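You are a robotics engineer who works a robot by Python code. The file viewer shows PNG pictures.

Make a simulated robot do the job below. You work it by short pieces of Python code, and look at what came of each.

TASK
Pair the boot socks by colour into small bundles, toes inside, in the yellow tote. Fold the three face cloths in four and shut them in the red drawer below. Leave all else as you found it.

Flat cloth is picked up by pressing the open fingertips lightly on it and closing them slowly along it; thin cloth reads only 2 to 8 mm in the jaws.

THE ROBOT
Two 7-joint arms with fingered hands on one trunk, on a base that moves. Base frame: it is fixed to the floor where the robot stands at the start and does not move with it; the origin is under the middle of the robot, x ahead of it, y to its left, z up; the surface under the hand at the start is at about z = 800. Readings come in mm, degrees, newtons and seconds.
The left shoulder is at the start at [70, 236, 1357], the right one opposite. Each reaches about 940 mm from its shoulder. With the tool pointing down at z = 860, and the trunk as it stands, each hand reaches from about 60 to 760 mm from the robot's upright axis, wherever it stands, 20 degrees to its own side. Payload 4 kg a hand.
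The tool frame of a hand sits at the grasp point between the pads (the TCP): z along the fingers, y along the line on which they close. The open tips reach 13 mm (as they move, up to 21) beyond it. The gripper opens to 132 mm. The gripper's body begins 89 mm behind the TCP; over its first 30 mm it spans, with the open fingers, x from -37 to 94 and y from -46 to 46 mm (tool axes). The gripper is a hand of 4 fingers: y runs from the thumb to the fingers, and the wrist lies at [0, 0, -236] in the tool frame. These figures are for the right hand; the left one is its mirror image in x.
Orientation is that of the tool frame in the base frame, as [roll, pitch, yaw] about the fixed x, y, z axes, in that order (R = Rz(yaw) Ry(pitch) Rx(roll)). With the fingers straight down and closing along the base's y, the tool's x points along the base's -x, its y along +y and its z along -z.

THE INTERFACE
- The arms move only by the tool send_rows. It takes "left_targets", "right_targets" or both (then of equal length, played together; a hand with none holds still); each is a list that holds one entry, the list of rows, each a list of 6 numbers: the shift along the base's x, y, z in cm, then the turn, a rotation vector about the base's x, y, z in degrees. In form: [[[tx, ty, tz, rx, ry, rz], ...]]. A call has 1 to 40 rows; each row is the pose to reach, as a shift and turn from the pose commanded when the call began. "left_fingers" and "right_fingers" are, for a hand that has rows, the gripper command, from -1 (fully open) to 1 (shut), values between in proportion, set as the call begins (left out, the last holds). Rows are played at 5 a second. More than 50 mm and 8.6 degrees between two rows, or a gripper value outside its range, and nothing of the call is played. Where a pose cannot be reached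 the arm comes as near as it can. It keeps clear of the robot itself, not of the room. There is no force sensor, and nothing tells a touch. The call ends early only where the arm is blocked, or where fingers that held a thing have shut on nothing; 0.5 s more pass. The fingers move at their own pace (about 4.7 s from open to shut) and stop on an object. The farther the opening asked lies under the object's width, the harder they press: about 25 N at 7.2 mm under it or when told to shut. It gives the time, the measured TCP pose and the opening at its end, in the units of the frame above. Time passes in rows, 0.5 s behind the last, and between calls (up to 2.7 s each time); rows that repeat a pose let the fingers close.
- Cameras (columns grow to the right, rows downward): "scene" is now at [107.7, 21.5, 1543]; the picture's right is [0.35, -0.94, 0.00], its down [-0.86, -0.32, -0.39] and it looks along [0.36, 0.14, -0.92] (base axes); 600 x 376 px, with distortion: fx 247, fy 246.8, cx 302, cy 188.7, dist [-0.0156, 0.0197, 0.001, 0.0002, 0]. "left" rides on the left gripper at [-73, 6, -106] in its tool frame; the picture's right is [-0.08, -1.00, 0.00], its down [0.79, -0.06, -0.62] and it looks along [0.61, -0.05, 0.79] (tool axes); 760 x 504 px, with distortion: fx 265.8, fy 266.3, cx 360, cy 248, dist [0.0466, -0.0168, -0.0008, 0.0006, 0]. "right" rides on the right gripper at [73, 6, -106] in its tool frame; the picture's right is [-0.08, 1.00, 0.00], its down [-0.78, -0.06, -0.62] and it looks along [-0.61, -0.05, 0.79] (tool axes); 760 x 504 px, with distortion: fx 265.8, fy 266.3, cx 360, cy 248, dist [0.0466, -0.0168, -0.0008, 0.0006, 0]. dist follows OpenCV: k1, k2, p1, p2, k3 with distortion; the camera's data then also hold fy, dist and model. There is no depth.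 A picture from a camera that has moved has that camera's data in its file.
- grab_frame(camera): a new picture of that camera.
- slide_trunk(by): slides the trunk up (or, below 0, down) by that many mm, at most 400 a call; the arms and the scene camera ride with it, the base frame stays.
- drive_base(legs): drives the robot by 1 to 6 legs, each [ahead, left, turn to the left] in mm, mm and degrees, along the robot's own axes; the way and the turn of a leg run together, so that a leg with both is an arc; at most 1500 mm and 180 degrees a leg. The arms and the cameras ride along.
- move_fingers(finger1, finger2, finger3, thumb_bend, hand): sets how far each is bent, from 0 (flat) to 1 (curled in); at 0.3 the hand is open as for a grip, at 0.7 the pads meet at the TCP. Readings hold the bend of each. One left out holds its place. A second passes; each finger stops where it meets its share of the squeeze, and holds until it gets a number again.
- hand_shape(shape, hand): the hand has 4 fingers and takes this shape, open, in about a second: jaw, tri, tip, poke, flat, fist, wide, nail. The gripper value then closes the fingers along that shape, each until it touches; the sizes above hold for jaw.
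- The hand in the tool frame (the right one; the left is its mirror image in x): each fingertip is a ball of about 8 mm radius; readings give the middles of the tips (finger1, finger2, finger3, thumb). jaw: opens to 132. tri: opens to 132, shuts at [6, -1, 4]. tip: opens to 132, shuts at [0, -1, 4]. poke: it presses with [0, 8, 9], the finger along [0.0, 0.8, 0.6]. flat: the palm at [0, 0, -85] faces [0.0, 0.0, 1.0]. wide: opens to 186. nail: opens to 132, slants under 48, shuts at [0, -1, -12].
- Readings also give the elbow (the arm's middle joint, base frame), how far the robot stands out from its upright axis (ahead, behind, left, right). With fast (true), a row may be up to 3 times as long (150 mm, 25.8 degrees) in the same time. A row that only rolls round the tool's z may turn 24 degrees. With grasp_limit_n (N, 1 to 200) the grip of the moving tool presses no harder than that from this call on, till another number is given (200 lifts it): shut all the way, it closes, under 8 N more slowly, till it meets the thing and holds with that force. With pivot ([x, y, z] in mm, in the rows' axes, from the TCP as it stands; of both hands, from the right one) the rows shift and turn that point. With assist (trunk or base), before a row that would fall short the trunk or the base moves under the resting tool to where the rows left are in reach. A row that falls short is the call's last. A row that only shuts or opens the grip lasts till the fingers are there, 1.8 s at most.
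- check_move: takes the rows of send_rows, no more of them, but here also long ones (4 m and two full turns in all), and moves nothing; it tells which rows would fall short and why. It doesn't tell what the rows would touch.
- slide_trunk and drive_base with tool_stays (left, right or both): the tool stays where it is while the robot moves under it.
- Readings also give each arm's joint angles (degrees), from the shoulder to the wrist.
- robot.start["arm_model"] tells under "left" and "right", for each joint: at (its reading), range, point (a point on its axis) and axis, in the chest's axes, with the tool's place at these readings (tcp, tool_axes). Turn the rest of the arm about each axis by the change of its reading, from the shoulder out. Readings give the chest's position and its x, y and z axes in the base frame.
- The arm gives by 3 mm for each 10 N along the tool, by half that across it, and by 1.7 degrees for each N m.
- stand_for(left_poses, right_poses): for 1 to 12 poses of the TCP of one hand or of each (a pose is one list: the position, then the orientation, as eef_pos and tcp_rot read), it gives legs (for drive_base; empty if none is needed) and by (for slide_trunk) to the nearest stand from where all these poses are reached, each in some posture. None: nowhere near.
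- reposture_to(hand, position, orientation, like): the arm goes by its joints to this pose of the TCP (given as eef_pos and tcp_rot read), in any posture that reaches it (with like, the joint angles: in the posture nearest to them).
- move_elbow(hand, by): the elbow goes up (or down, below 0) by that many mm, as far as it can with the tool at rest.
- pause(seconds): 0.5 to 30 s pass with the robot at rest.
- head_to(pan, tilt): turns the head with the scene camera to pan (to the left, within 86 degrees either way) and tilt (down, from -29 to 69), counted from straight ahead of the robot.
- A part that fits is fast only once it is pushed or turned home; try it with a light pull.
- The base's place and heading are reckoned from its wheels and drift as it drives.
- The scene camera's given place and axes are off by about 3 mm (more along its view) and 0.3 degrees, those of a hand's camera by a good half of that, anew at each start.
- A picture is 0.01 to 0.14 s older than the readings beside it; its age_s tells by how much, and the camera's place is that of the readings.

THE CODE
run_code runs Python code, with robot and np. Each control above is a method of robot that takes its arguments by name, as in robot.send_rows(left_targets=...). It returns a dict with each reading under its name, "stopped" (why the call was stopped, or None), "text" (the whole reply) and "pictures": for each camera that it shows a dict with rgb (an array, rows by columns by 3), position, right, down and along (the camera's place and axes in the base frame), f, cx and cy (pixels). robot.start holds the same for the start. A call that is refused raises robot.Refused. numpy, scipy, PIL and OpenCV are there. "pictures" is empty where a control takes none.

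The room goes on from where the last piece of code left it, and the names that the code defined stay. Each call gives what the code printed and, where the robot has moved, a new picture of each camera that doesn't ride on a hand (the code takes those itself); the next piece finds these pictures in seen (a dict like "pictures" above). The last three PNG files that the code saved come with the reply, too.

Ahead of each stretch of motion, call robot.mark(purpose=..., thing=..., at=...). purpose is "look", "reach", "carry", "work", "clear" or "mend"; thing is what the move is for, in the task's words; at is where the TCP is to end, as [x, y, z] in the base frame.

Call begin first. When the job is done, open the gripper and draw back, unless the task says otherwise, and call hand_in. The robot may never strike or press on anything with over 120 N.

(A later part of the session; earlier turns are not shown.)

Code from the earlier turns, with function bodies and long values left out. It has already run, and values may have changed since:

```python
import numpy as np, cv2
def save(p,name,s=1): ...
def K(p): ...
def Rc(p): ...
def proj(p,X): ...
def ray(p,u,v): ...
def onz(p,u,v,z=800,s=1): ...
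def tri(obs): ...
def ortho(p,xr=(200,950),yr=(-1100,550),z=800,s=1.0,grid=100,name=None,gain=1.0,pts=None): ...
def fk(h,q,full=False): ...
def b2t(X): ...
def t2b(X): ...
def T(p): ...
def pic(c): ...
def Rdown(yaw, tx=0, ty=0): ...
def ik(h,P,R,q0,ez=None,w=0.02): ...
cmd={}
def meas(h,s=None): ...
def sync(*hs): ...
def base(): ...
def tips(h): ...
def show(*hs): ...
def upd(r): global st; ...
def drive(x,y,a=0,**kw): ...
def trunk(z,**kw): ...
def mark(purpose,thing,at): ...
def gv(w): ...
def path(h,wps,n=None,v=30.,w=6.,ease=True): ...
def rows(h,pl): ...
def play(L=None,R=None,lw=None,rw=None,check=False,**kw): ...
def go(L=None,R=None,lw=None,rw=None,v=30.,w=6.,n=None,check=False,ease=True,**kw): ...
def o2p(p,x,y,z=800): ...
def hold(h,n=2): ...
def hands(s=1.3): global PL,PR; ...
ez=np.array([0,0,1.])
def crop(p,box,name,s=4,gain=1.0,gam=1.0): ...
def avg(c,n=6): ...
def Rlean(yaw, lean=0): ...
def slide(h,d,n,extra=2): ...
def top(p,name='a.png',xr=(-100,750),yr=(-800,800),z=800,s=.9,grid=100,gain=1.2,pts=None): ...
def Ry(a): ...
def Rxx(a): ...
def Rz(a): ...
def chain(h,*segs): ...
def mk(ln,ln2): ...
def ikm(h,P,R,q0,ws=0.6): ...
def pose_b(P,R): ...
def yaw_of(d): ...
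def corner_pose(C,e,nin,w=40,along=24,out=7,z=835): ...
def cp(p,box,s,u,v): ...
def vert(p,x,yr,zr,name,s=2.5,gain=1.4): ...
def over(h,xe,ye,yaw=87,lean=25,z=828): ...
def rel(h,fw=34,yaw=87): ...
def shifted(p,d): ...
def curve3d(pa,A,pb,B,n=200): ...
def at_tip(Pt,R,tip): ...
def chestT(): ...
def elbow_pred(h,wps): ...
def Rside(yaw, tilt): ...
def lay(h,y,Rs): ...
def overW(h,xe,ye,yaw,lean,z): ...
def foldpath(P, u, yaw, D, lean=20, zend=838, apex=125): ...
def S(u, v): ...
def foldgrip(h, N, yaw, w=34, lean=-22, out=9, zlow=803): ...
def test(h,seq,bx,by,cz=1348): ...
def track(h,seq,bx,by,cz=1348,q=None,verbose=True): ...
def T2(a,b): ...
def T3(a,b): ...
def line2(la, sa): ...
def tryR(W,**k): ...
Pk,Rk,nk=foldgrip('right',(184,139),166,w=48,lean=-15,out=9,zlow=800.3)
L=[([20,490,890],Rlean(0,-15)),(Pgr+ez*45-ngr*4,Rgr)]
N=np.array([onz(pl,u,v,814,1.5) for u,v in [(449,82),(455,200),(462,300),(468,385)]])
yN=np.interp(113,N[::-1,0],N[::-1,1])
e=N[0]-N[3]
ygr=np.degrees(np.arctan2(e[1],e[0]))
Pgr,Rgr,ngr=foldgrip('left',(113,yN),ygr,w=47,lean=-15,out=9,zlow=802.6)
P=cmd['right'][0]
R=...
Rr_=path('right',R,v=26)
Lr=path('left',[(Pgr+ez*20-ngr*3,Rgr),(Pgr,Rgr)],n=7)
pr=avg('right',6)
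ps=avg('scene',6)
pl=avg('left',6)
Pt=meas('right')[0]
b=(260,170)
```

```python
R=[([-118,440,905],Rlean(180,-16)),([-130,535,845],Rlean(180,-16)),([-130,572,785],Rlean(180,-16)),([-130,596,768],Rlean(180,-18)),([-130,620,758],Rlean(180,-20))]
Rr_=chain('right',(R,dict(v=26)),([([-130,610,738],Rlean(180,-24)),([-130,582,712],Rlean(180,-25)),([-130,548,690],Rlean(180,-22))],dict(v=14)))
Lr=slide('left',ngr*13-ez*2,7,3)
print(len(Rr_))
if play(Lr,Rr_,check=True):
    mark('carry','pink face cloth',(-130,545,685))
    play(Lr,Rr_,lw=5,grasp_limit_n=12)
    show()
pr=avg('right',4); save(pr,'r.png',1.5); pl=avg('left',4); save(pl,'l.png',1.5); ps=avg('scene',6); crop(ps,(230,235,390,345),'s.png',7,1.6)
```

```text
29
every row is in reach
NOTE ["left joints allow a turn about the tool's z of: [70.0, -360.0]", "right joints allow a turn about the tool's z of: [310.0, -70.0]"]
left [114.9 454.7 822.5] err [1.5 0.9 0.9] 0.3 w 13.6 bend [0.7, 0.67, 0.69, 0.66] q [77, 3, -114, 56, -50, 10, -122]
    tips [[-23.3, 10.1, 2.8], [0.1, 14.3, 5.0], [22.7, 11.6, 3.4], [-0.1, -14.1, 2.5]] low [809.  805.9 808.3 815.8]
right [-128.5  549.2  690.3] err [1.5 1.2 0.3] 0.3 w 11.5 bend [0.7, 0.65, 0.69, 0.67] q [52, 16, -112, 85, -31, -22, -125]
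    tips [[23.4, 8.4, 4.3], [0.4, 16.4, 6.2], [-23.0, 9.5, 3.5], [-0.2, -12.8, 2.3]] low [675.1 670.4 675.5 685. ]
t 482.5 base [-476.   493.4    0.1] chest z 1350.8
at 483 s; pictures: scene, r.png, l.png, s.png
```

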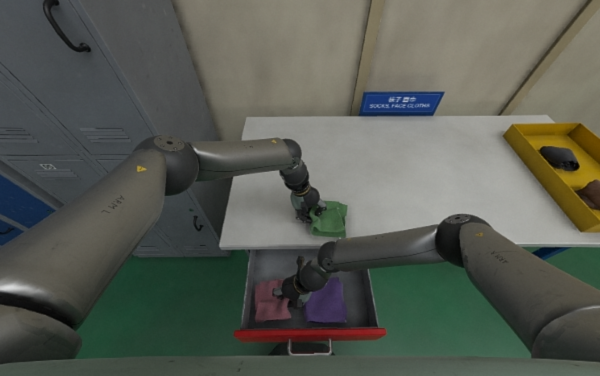

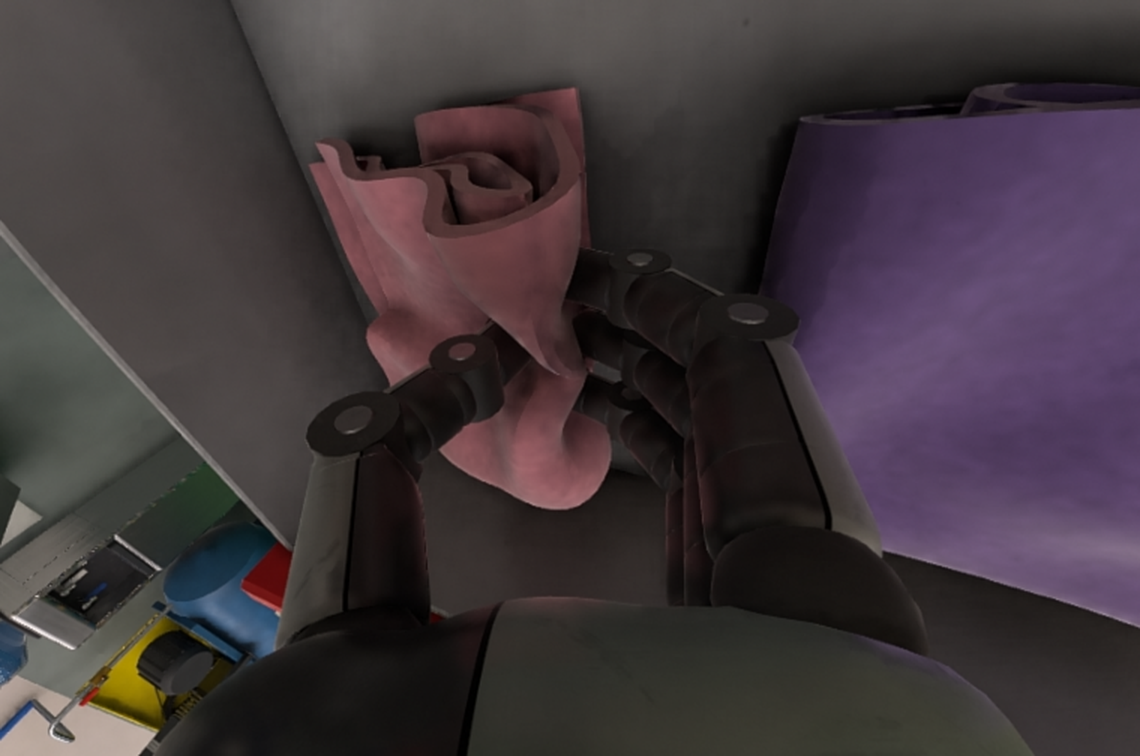

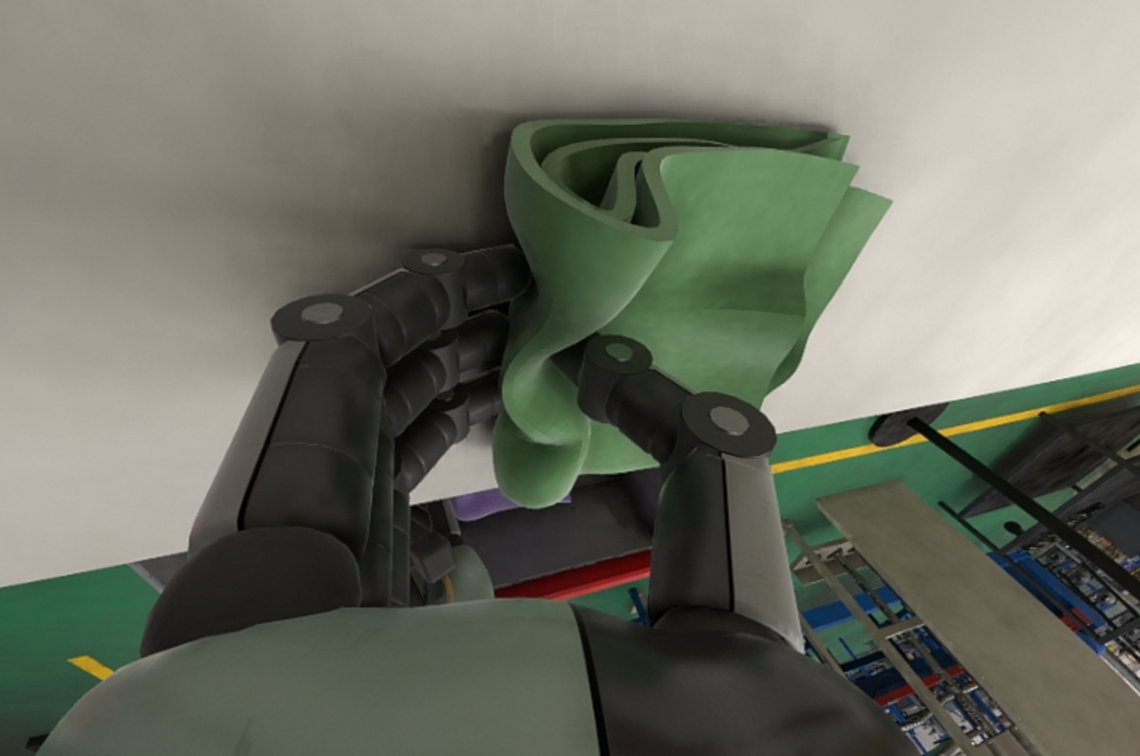

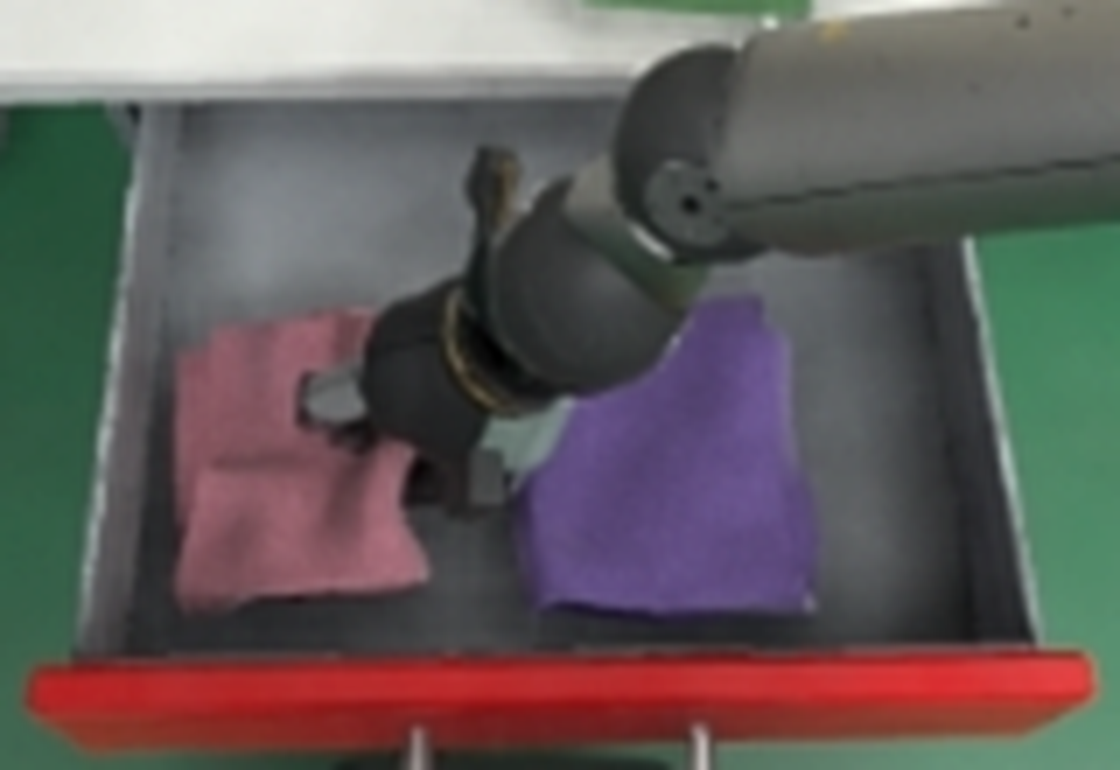

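```python
pr=avg('right',10); crop(pr,(190,40,420,350),'r.png',3.6,2.2)
for n_,(u,v) in dict(corner=(577,89),tuck=(417,117),edge2=(590,240),top=(318,145),inner=(310,167)).items(): print(n_,onz(pr,u,v,652,1.5).round(),onz(pr,u,v,665,1.5).round())
crop(pr,(480,30,760,200),'a.png',4,2.2)
```

```text
corner [-64. 547. 652.] [-63. 542. 665.]
tuck [-69. 604. 652.] [-68. 594. 665.]
edge2 [-107.  543.  652.] [-102.  539.  665.]
top [-77. 655. 652.] [-75. 640. 665.]
inner [-85. 664. 652.] [-82. 648. 665.]
at 483 s; pictures: r.png, a.png
```

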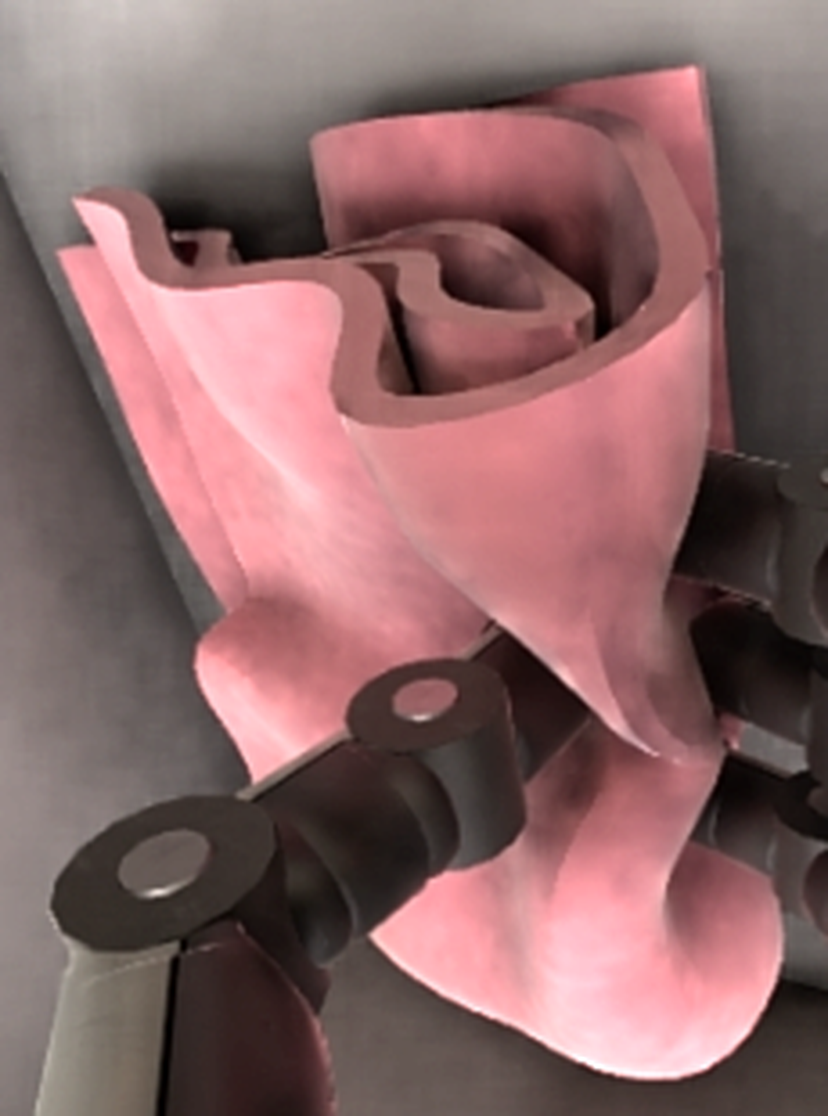

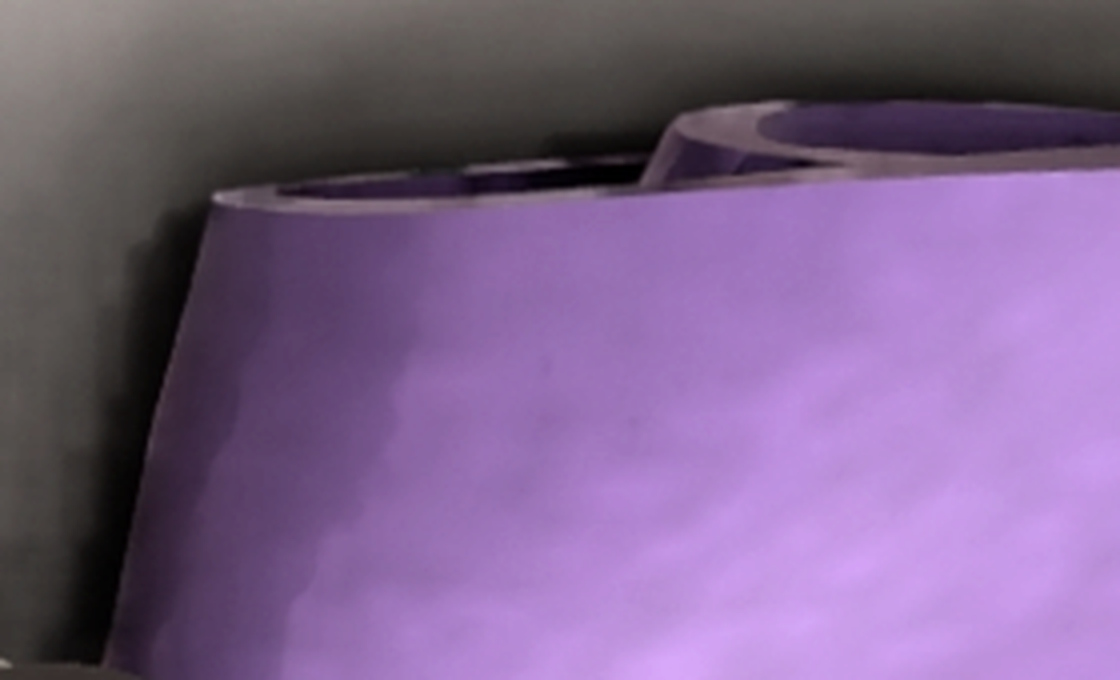

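```python
R=[([-130,560,725],Rlean(180,-24)),([-130,585,775],Rlean(180,-26)),([-130,605,800],Rlean(180,-28)),([-130,624,797],Rlean(180,-28))]
if go(None,R,v=18,check=True):
    mark('mend','pink face cloth',(-130,624,797))
    go(None,R,v=18)
pr=avg('right',6); save(pr,'r.png',1.5); pl=avg('left',4); ps=avg('scene',6); crop(ps,(225,235,345,345),'s.png',9,1.6); crop(pr,(190,10,460,350),'a.png',3.3,2.2)
```

```text
every row is in reach
NOTE ["right joints allow a turn about the tool's z of: [300.0, -90.0]"]
at 486 s; pictures: scene, r.png, s.png, a.png
```

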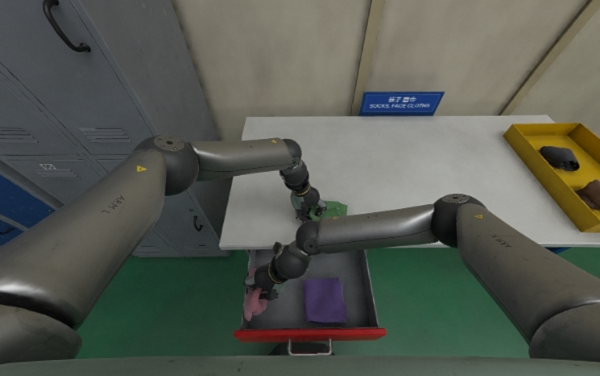

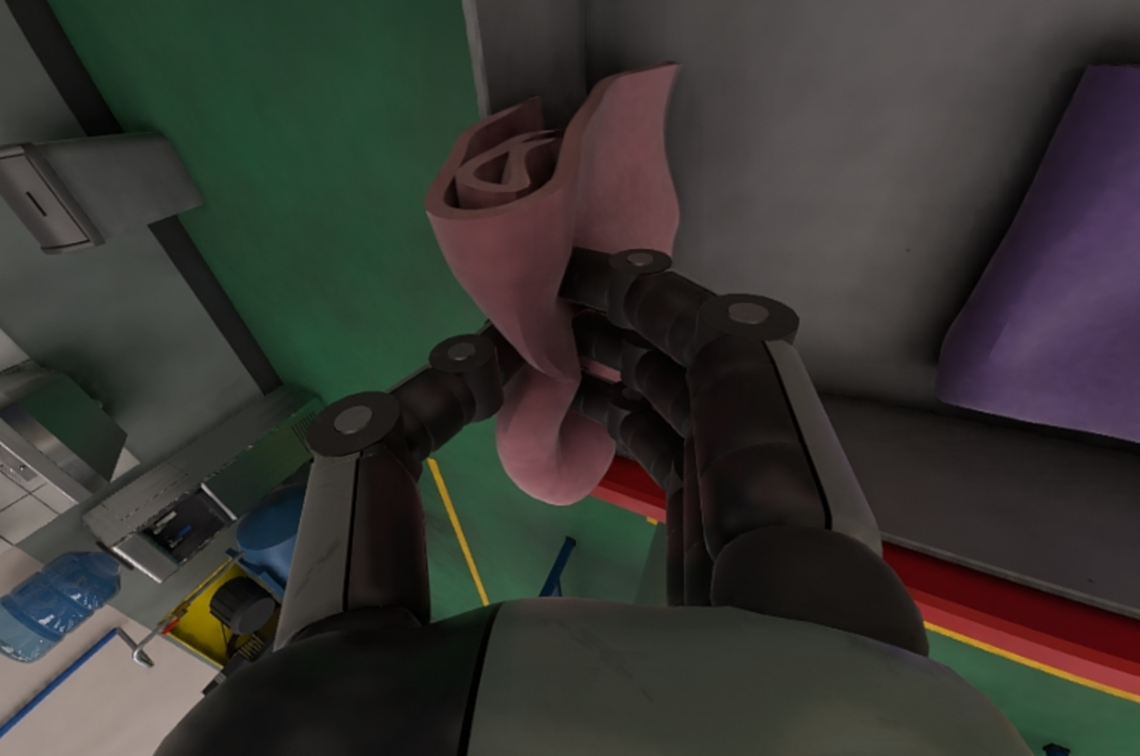

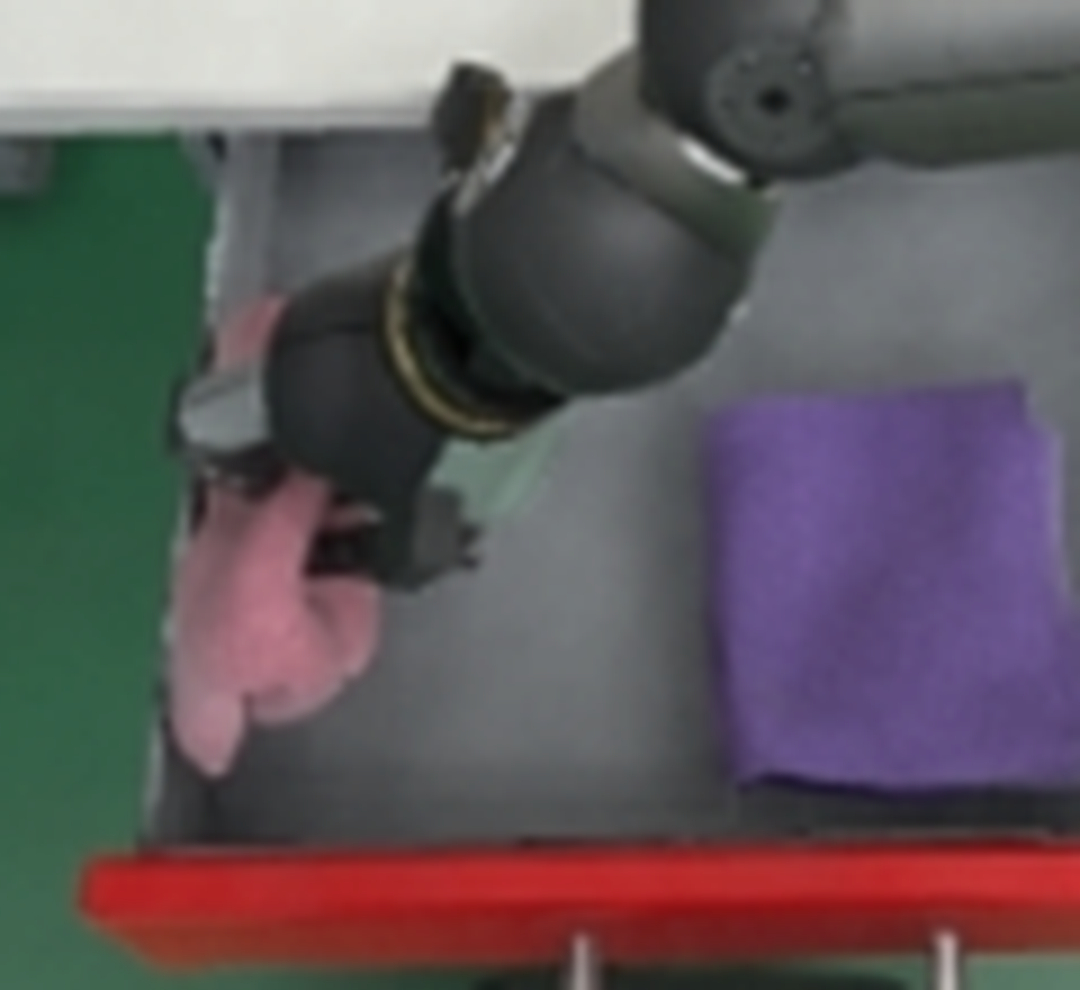

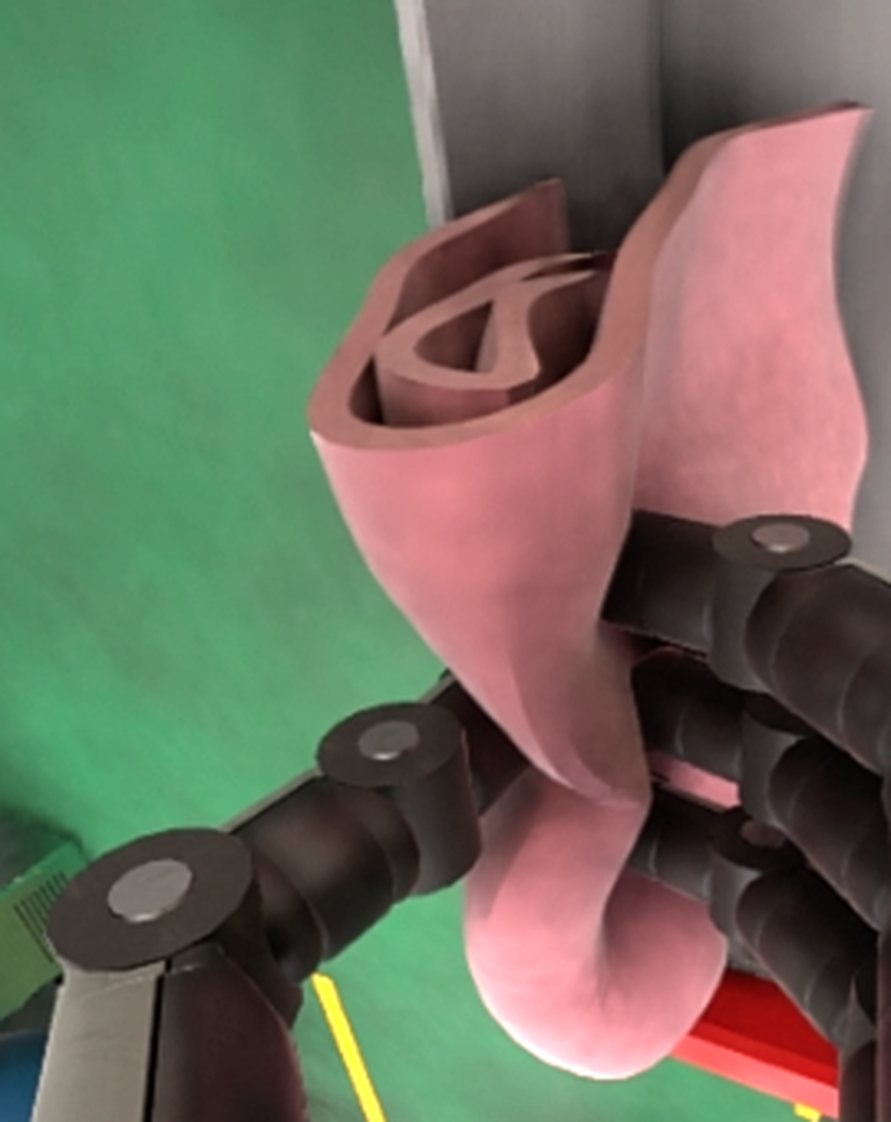

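```python
pr=avg('right',8); ps=avg('scene',8); Pt=meas('right')[0]; print(Pt,pr['position'])
for z in (660,675,690,705): print(z,[onz(pr,u,v,z,1.5).round() for u,v in [(680,65),(664,140),(679,215),(612,78),(540,97)]])
bs=(235,275,300,330); crop(ps,bs,'s.png',16,1.8); save(pr,'r.png',1.5)
```

```text
[-128.9  624.5  796.3] [-56.1 568.4 888.1]
660 [array([-66., 620., 660.]), array([-94., 624., 660.]), array([-129.,  612.,  660.]), array([-68., 652., 660.]), array([-74., 691., 660.])]
675 [array([-65., 617., 675.]), array([-92., 620., 675.]), array([-124.,  609.,  675.]), array([-68., 646., 675.]), array([-73., 683., 675.])]
690 [array([-64., 613., 690.]), array([-89., 617., 690.]), array([-119.,  606.,  690.]), array([-67., 641., 690.]), array([-72., 675., 690.])]
705 [array([-64., 610., 705.]), array([-87., 613., 705.]), array([-114.,  603.,  705.]), array([-66., 635., 705.]), array([-70., 667., 705.])]
at 486 s; pictures: s.png, r.png
```

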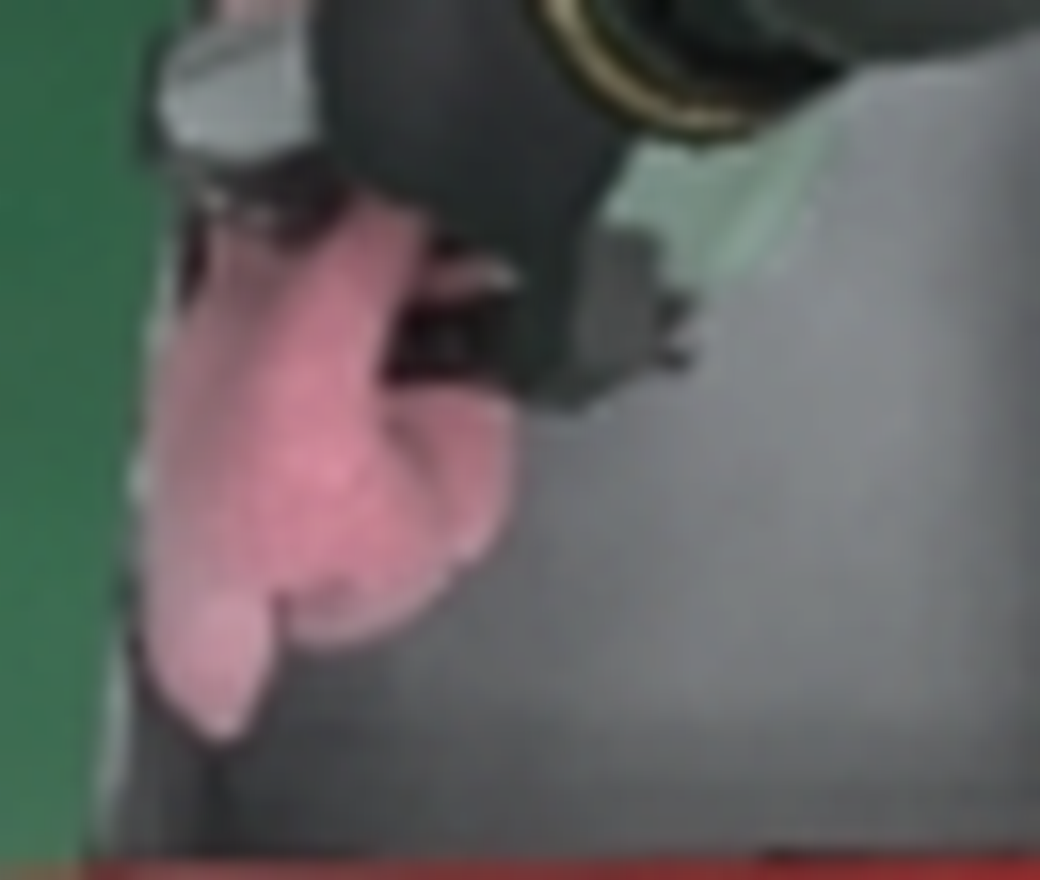

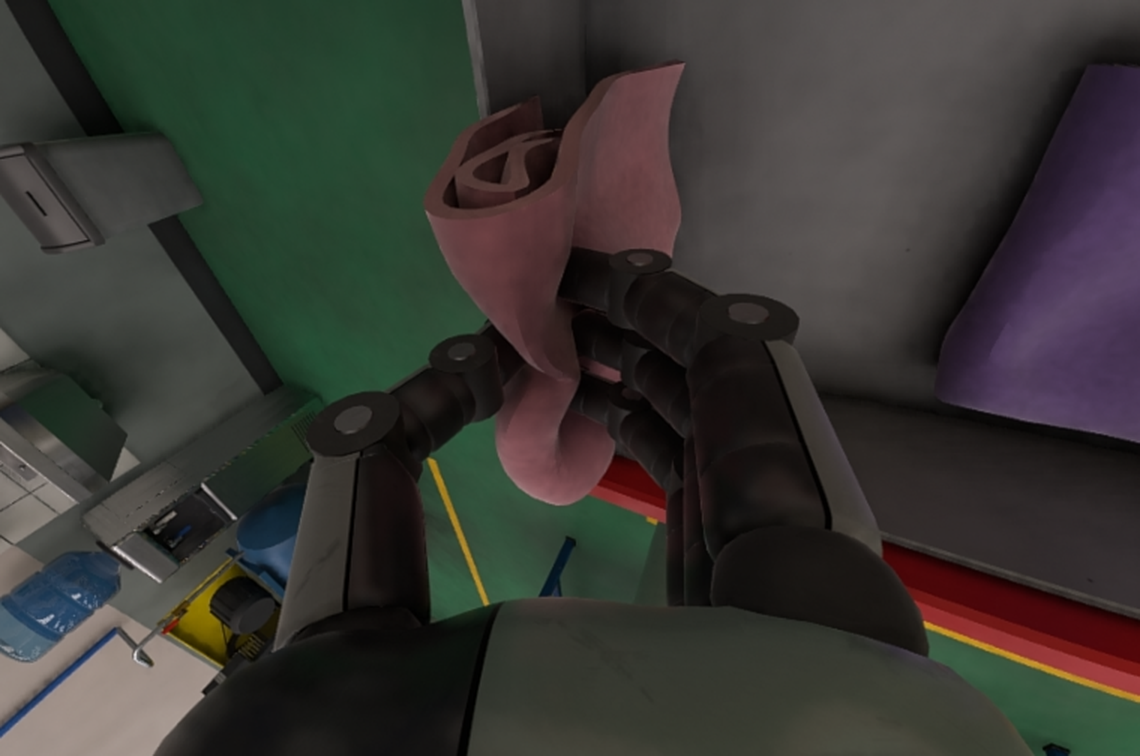

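```python
R=[([-130,614,780],Rlean(180,-42))]
if go(None,R,v=14,w=4,check=True): go(None,R,v=14,w=4)
pr=avg('right',4); save(pr,'a.png',1.5)
for z in (660,675,690): print(z,[onz(pr,u,v,z,1.5).round() for u,v in [(680,65)]])
ps=avg('scene',6); crop(ps,(225,255,325,335),'s.png',10,1.7); show()
```

```text
every row is in reach
NOTE ["right joints allow a turn about the tool's z of: [360.0, -70.0]"]
660 [array([-65., 638., 660.])]
675 [array([-65., 630., 675.])]
690 [array([-64., 622., 690.])]
left [114.9 454.7 822.5] err [1.5 0.9 0.9] 0.3 w 13.6 bend [0.7, 0.67, 0.69, 0.66] q [77, 3, -114, 56, -50, 10, -122]
    tips [[-23.3, 10.1, 2.8], [0.1, 14.3, 5.0], [22.7, 11.6, 3.4], [-0.1, -14.1, 2.5]] low [809.1 806.  808.3 815.7]
right [-129.1  614.8  779.7] err [ 0.9  0.8 -0.3] 0.2 w 11.2 bend [0.7, 0.66, 0.69, 0.67] q [52, 22, -108, 95, -19, -15, -131]
    tips [[23.4, 8.4, 4.3], [0.4, 15.2, 5.3], [-23.0, 9.5, 3.5], [-0.2, -12.7, 3.5]] low [762.8 757.6 762.8 777.6]
t 487.9 base [-475.9  493.3    0.1] chest z 1350.7
at 488 s; pictures: scene, a.png, s.png
```

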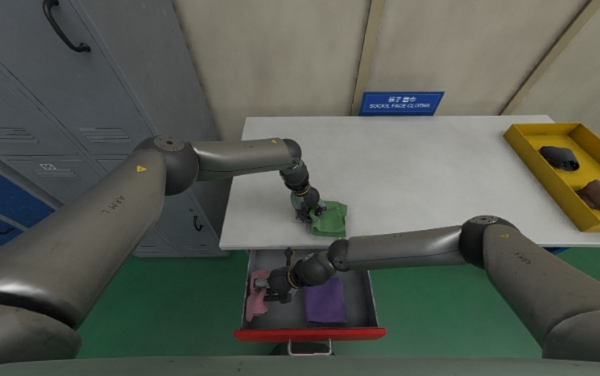

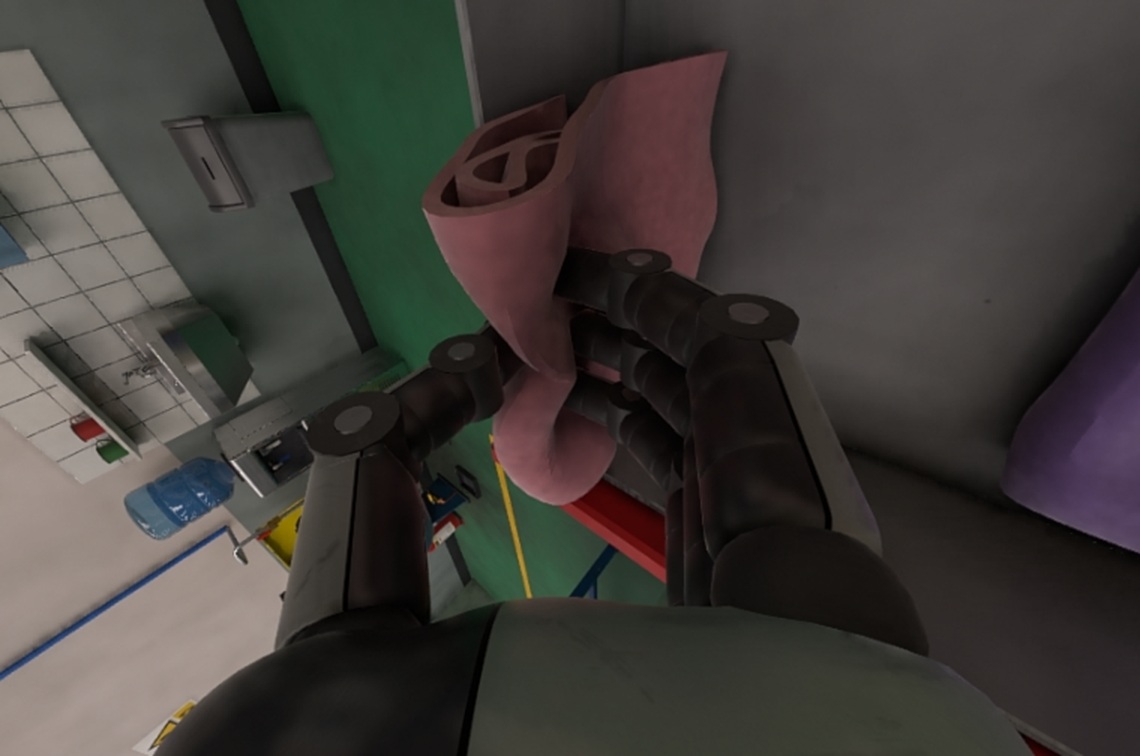

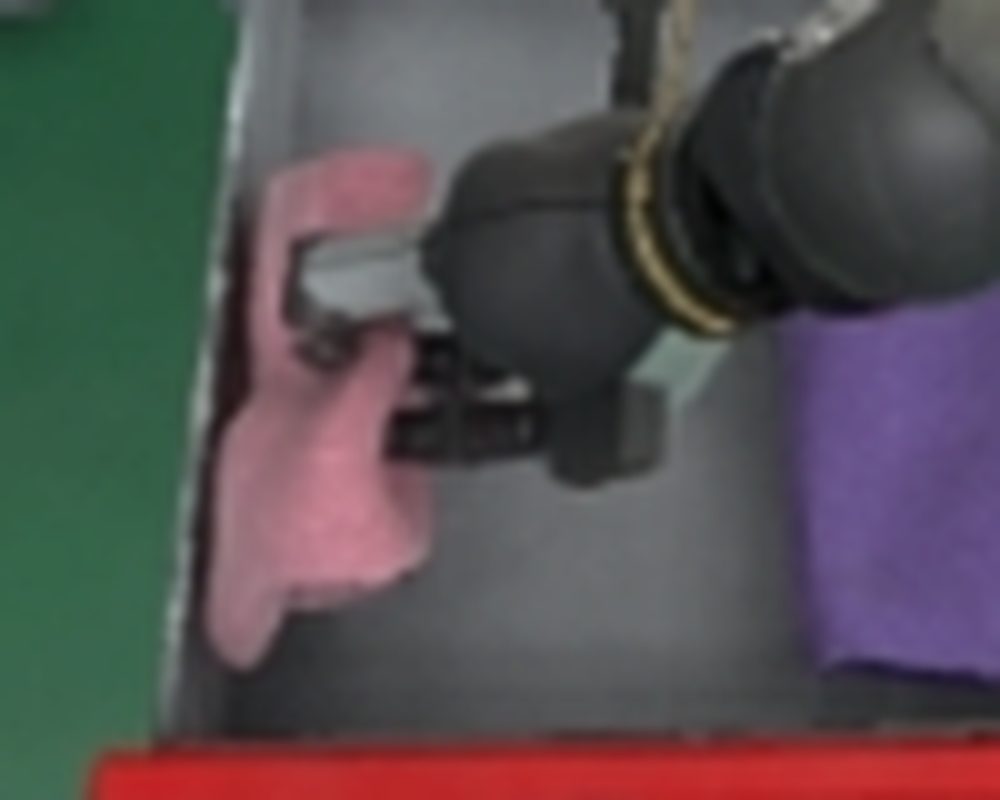

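```python
R=[([-130,602,763],Rlean(180,-42)),([-130,575,754],Rlean(180,-42)),([-130,548,741],Rlean(180,-40)),([-130,528,720],Rlean(180,-36)),([-130,517,702],Rlean(180,-32))]
if go(None,R,v=12,check=True): go(None,R,v=12)
pr=avg('right',6); save(pr,'r.png',1.5)
ps=avg('scene',6); crop(ps,(230,235,390,345),'s.png',7,1.6); crop(pr,(150,10,460,350),'a.png',3.3,2.2)
```

```text
every row is in reach
NOTE ["right joints allow a turn about the tool's z of: [360.0, -60.0]"]
at 491 s; pictures: scene, r.png, s.png, a.png
```

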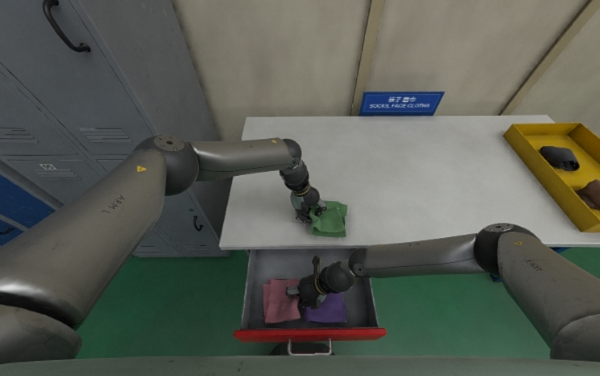

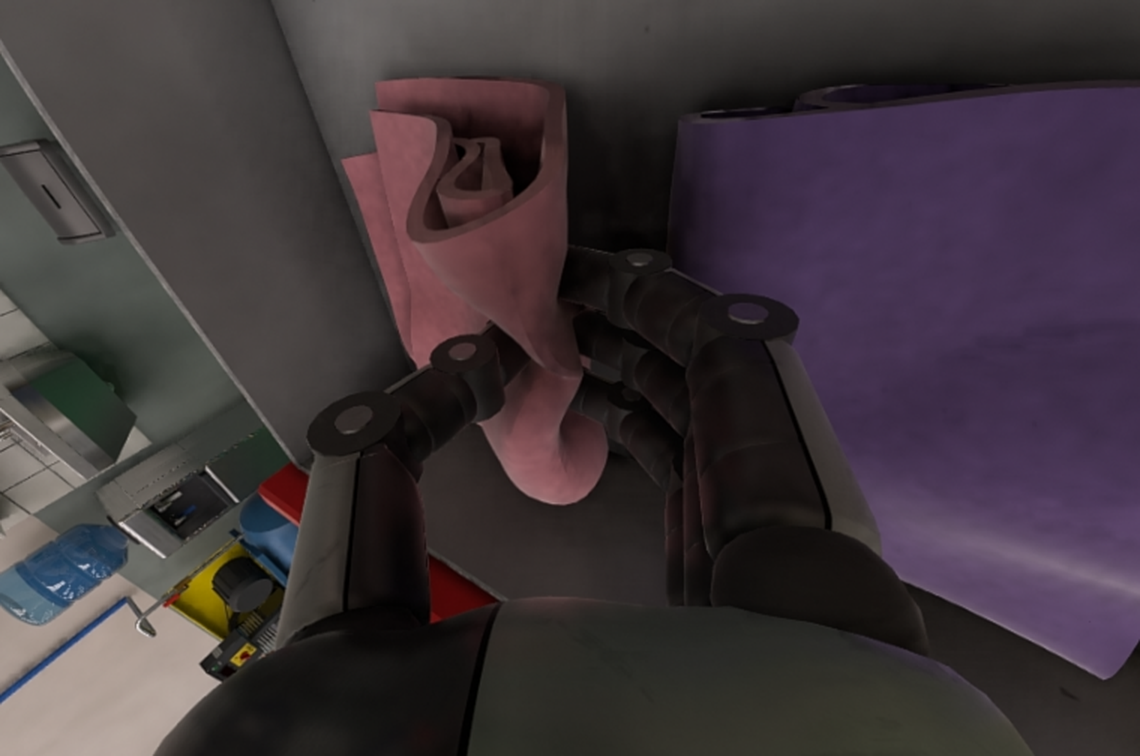

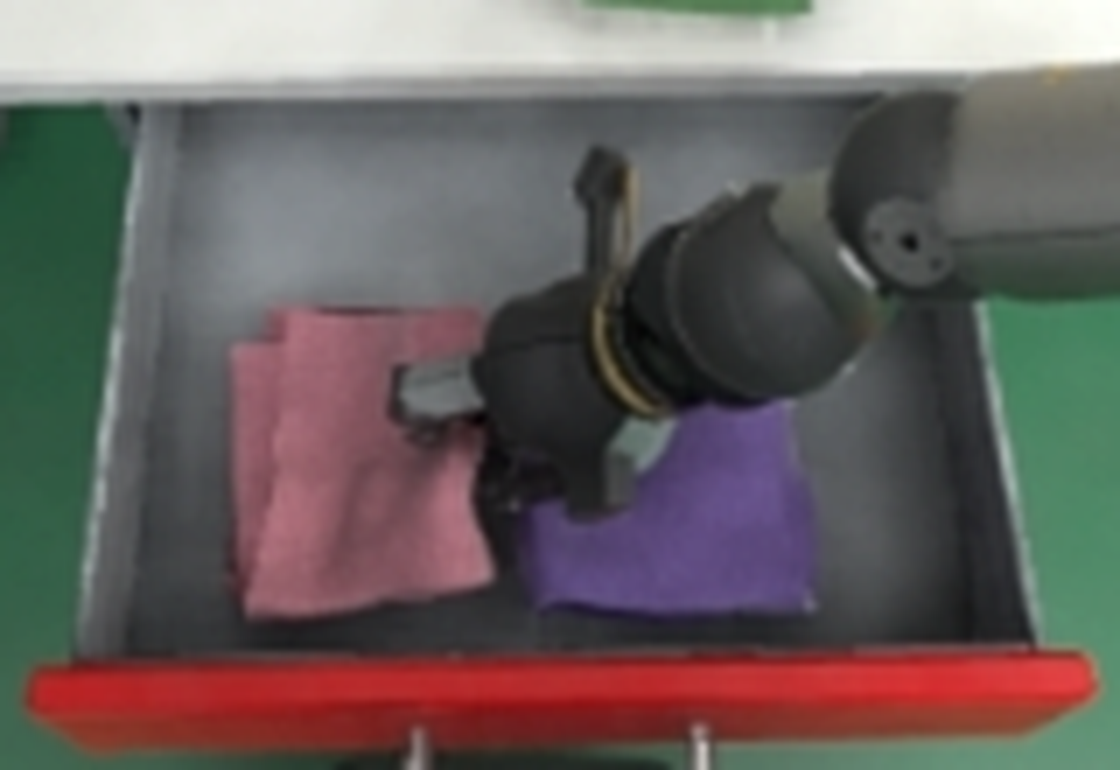

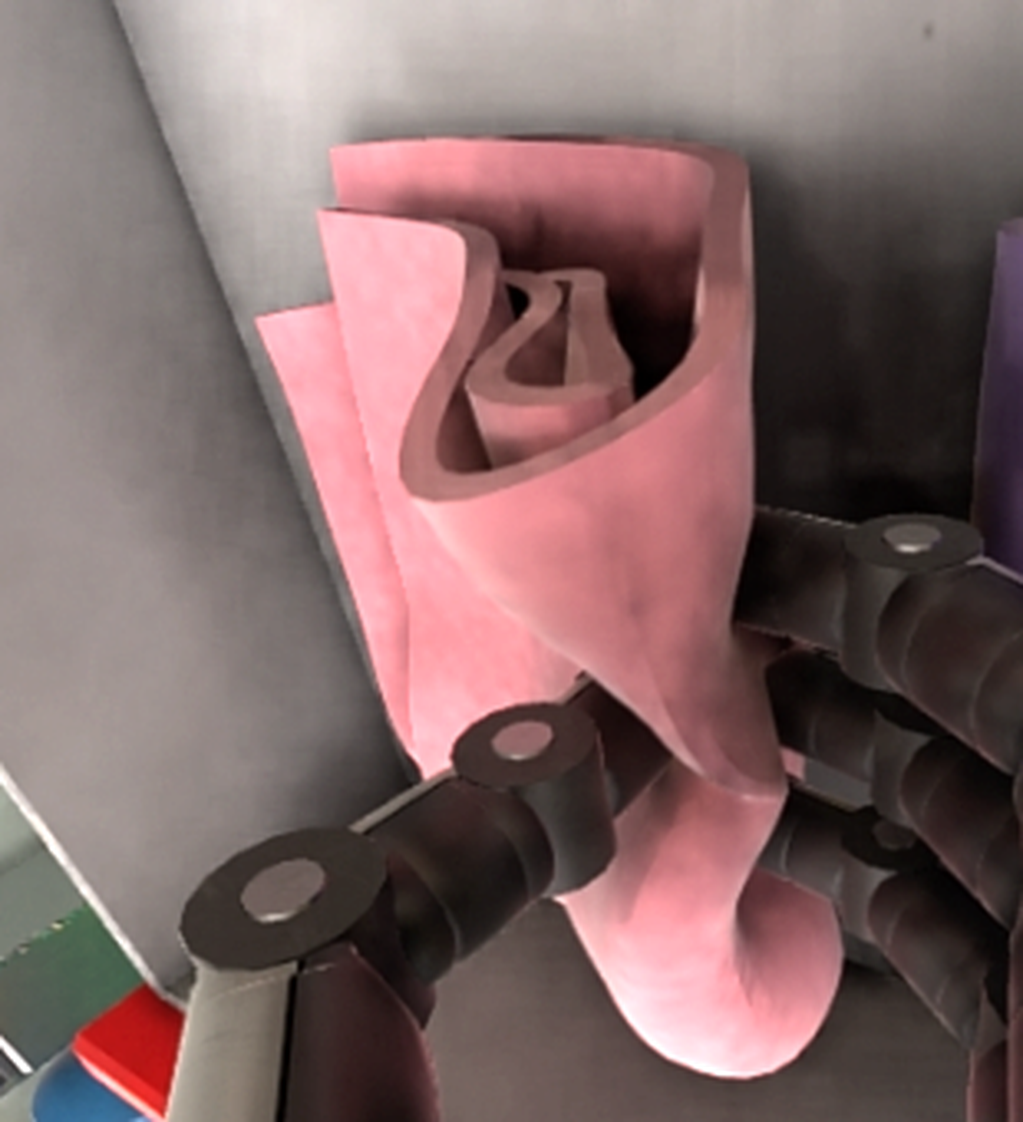

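```python
print([onz(pr,u,v,z,1.5).round() for u,v,z in [(375,83,650),(371,113,665),(342,160,660)]])
R=[([-130,524,690],Rlean(180,-27)),([-130,534,682],Rlean(180,-22)),([-130,546,679],Rlean(180,-20))]
mark('carry','pink face cloth',(-130,546,679))
go(None,R,v=8,w=3)
pr=avg('right',6); save(pr,'r.png',1.5); show()
ps=avg('scene',6); crop(ps,(230,235,390,345),'s.png',7,1.6)
```

```text
[array([-61., 624., 650.]), array([-69., 613., 665.]), array([-88., 651., 660.])]
NOTE ["right joints allow a turn about the tool's z of: [300.0, -70.0]"]
left [114.9 454.7 822.5] err [1.5 0.9 0.9] 0.3 w 13.6 bend [0.7, 0.67, 0.69, 0.66] q [77, 3, -114, 56, -50, 10, -122]
    tips [[-23.3, 10.1, 2.8], [0.1, 14.3, 5.0], [22.7, 11.6, 3.4], [-0.1, -14.1, 2.5]] low [809.  805.9 808.3 815.8]
right [-129.3  546.5  680.1] err [0.7 0.5 1.1] 0.2 w 11.5 bend [0.7, 0.65, 0.69, 0.67] q [51, 15, -111, 83, -33, -23, -126]
    tips [[23.4, 8.4, 4.3], [-0.5, 16.7, 6.3], [-23.1, 11.6, 4.4], [-0.1, -10.7, 1.7]] low [665.1 660.4 664.  674.2]
t 493.0 base [-475.9  493.3    0.1] chest z 1350.8
at 493 s; pictures: scene, r.png, s.png
```

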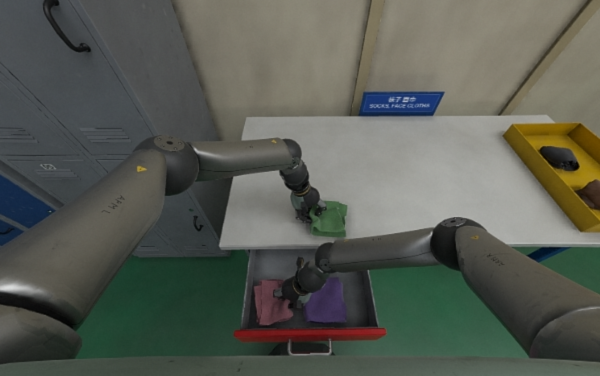

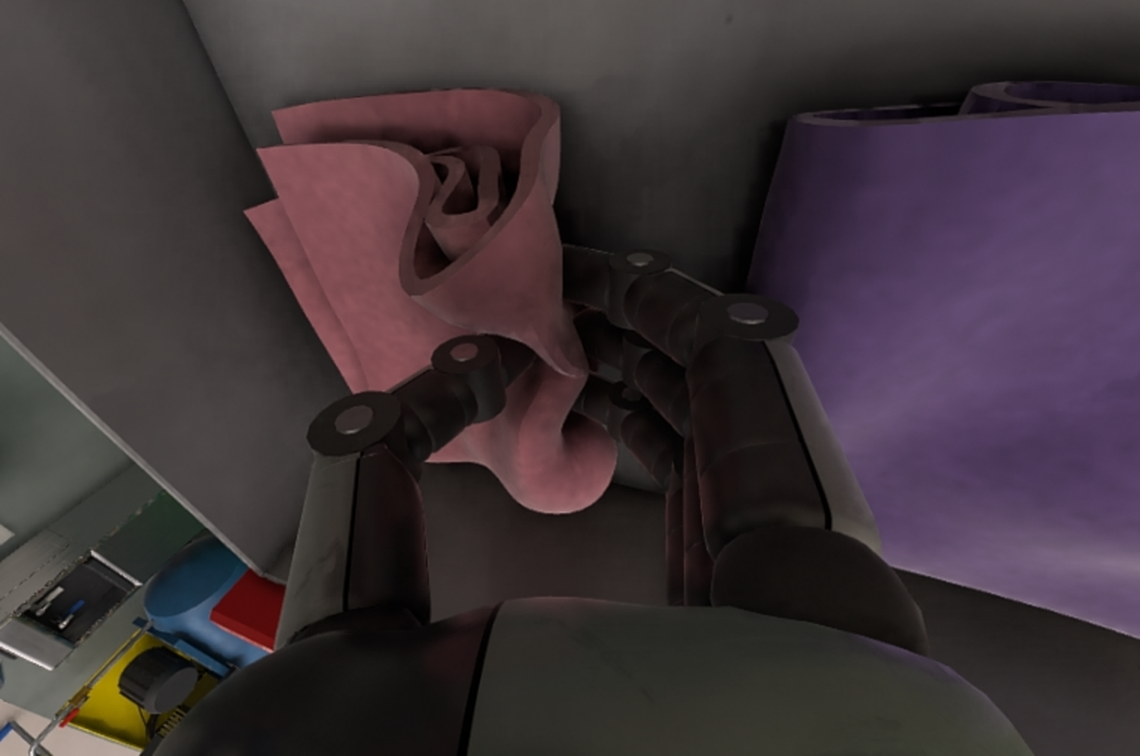

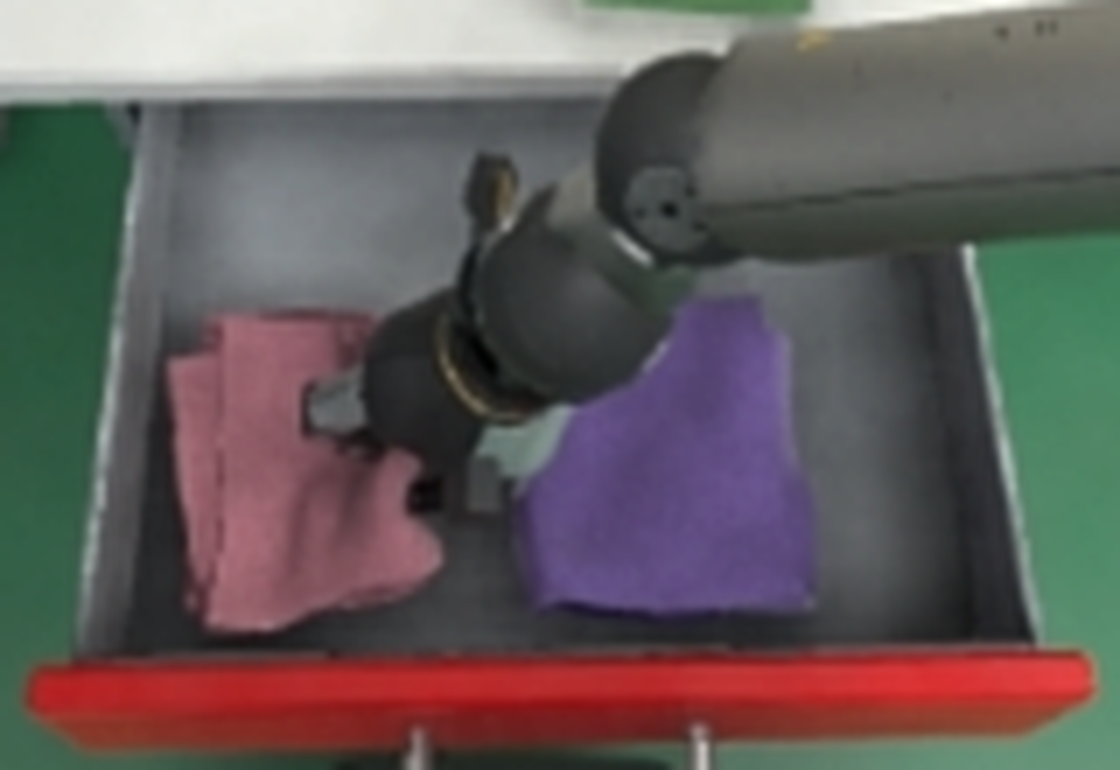

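```python
P=cmd['right'][0]
Rr_=chain('right',([(P+np.array([0,-16,12]),Rlean(180,-16))],dict(n=7,ease=False)),([(P+np.array([0,-20,55]),Rlean(180,-12)),([-130,500,800],Rlean(172,-8)),([-125,380,850],Rlean(135,-4)),([-125,260,840],Rlean(102,0)),([-128,205,812],Rlean(90,0))],dict(v=32,w=7)))
if play(None,Rr_,check=True):
    mark('clear','pink face cloth',Rr_[-1][0])
    play(None,Rr_,rw=44)
pr=avg('right',8); save(pr,'r.png',1.5)
ps=avg('scene',6); crop(ps,(230,235,390,345),'s.png',7,1.6); crop(pr,(230,100,520,330),'a.png',4,2.0)
```

```text
every row is in reach
NOTE ["right joints allow a turn about the tool's z of: [210.0, -140.0]"]
at 499 s; pictures: scene, r.png, s.png, a.png
```

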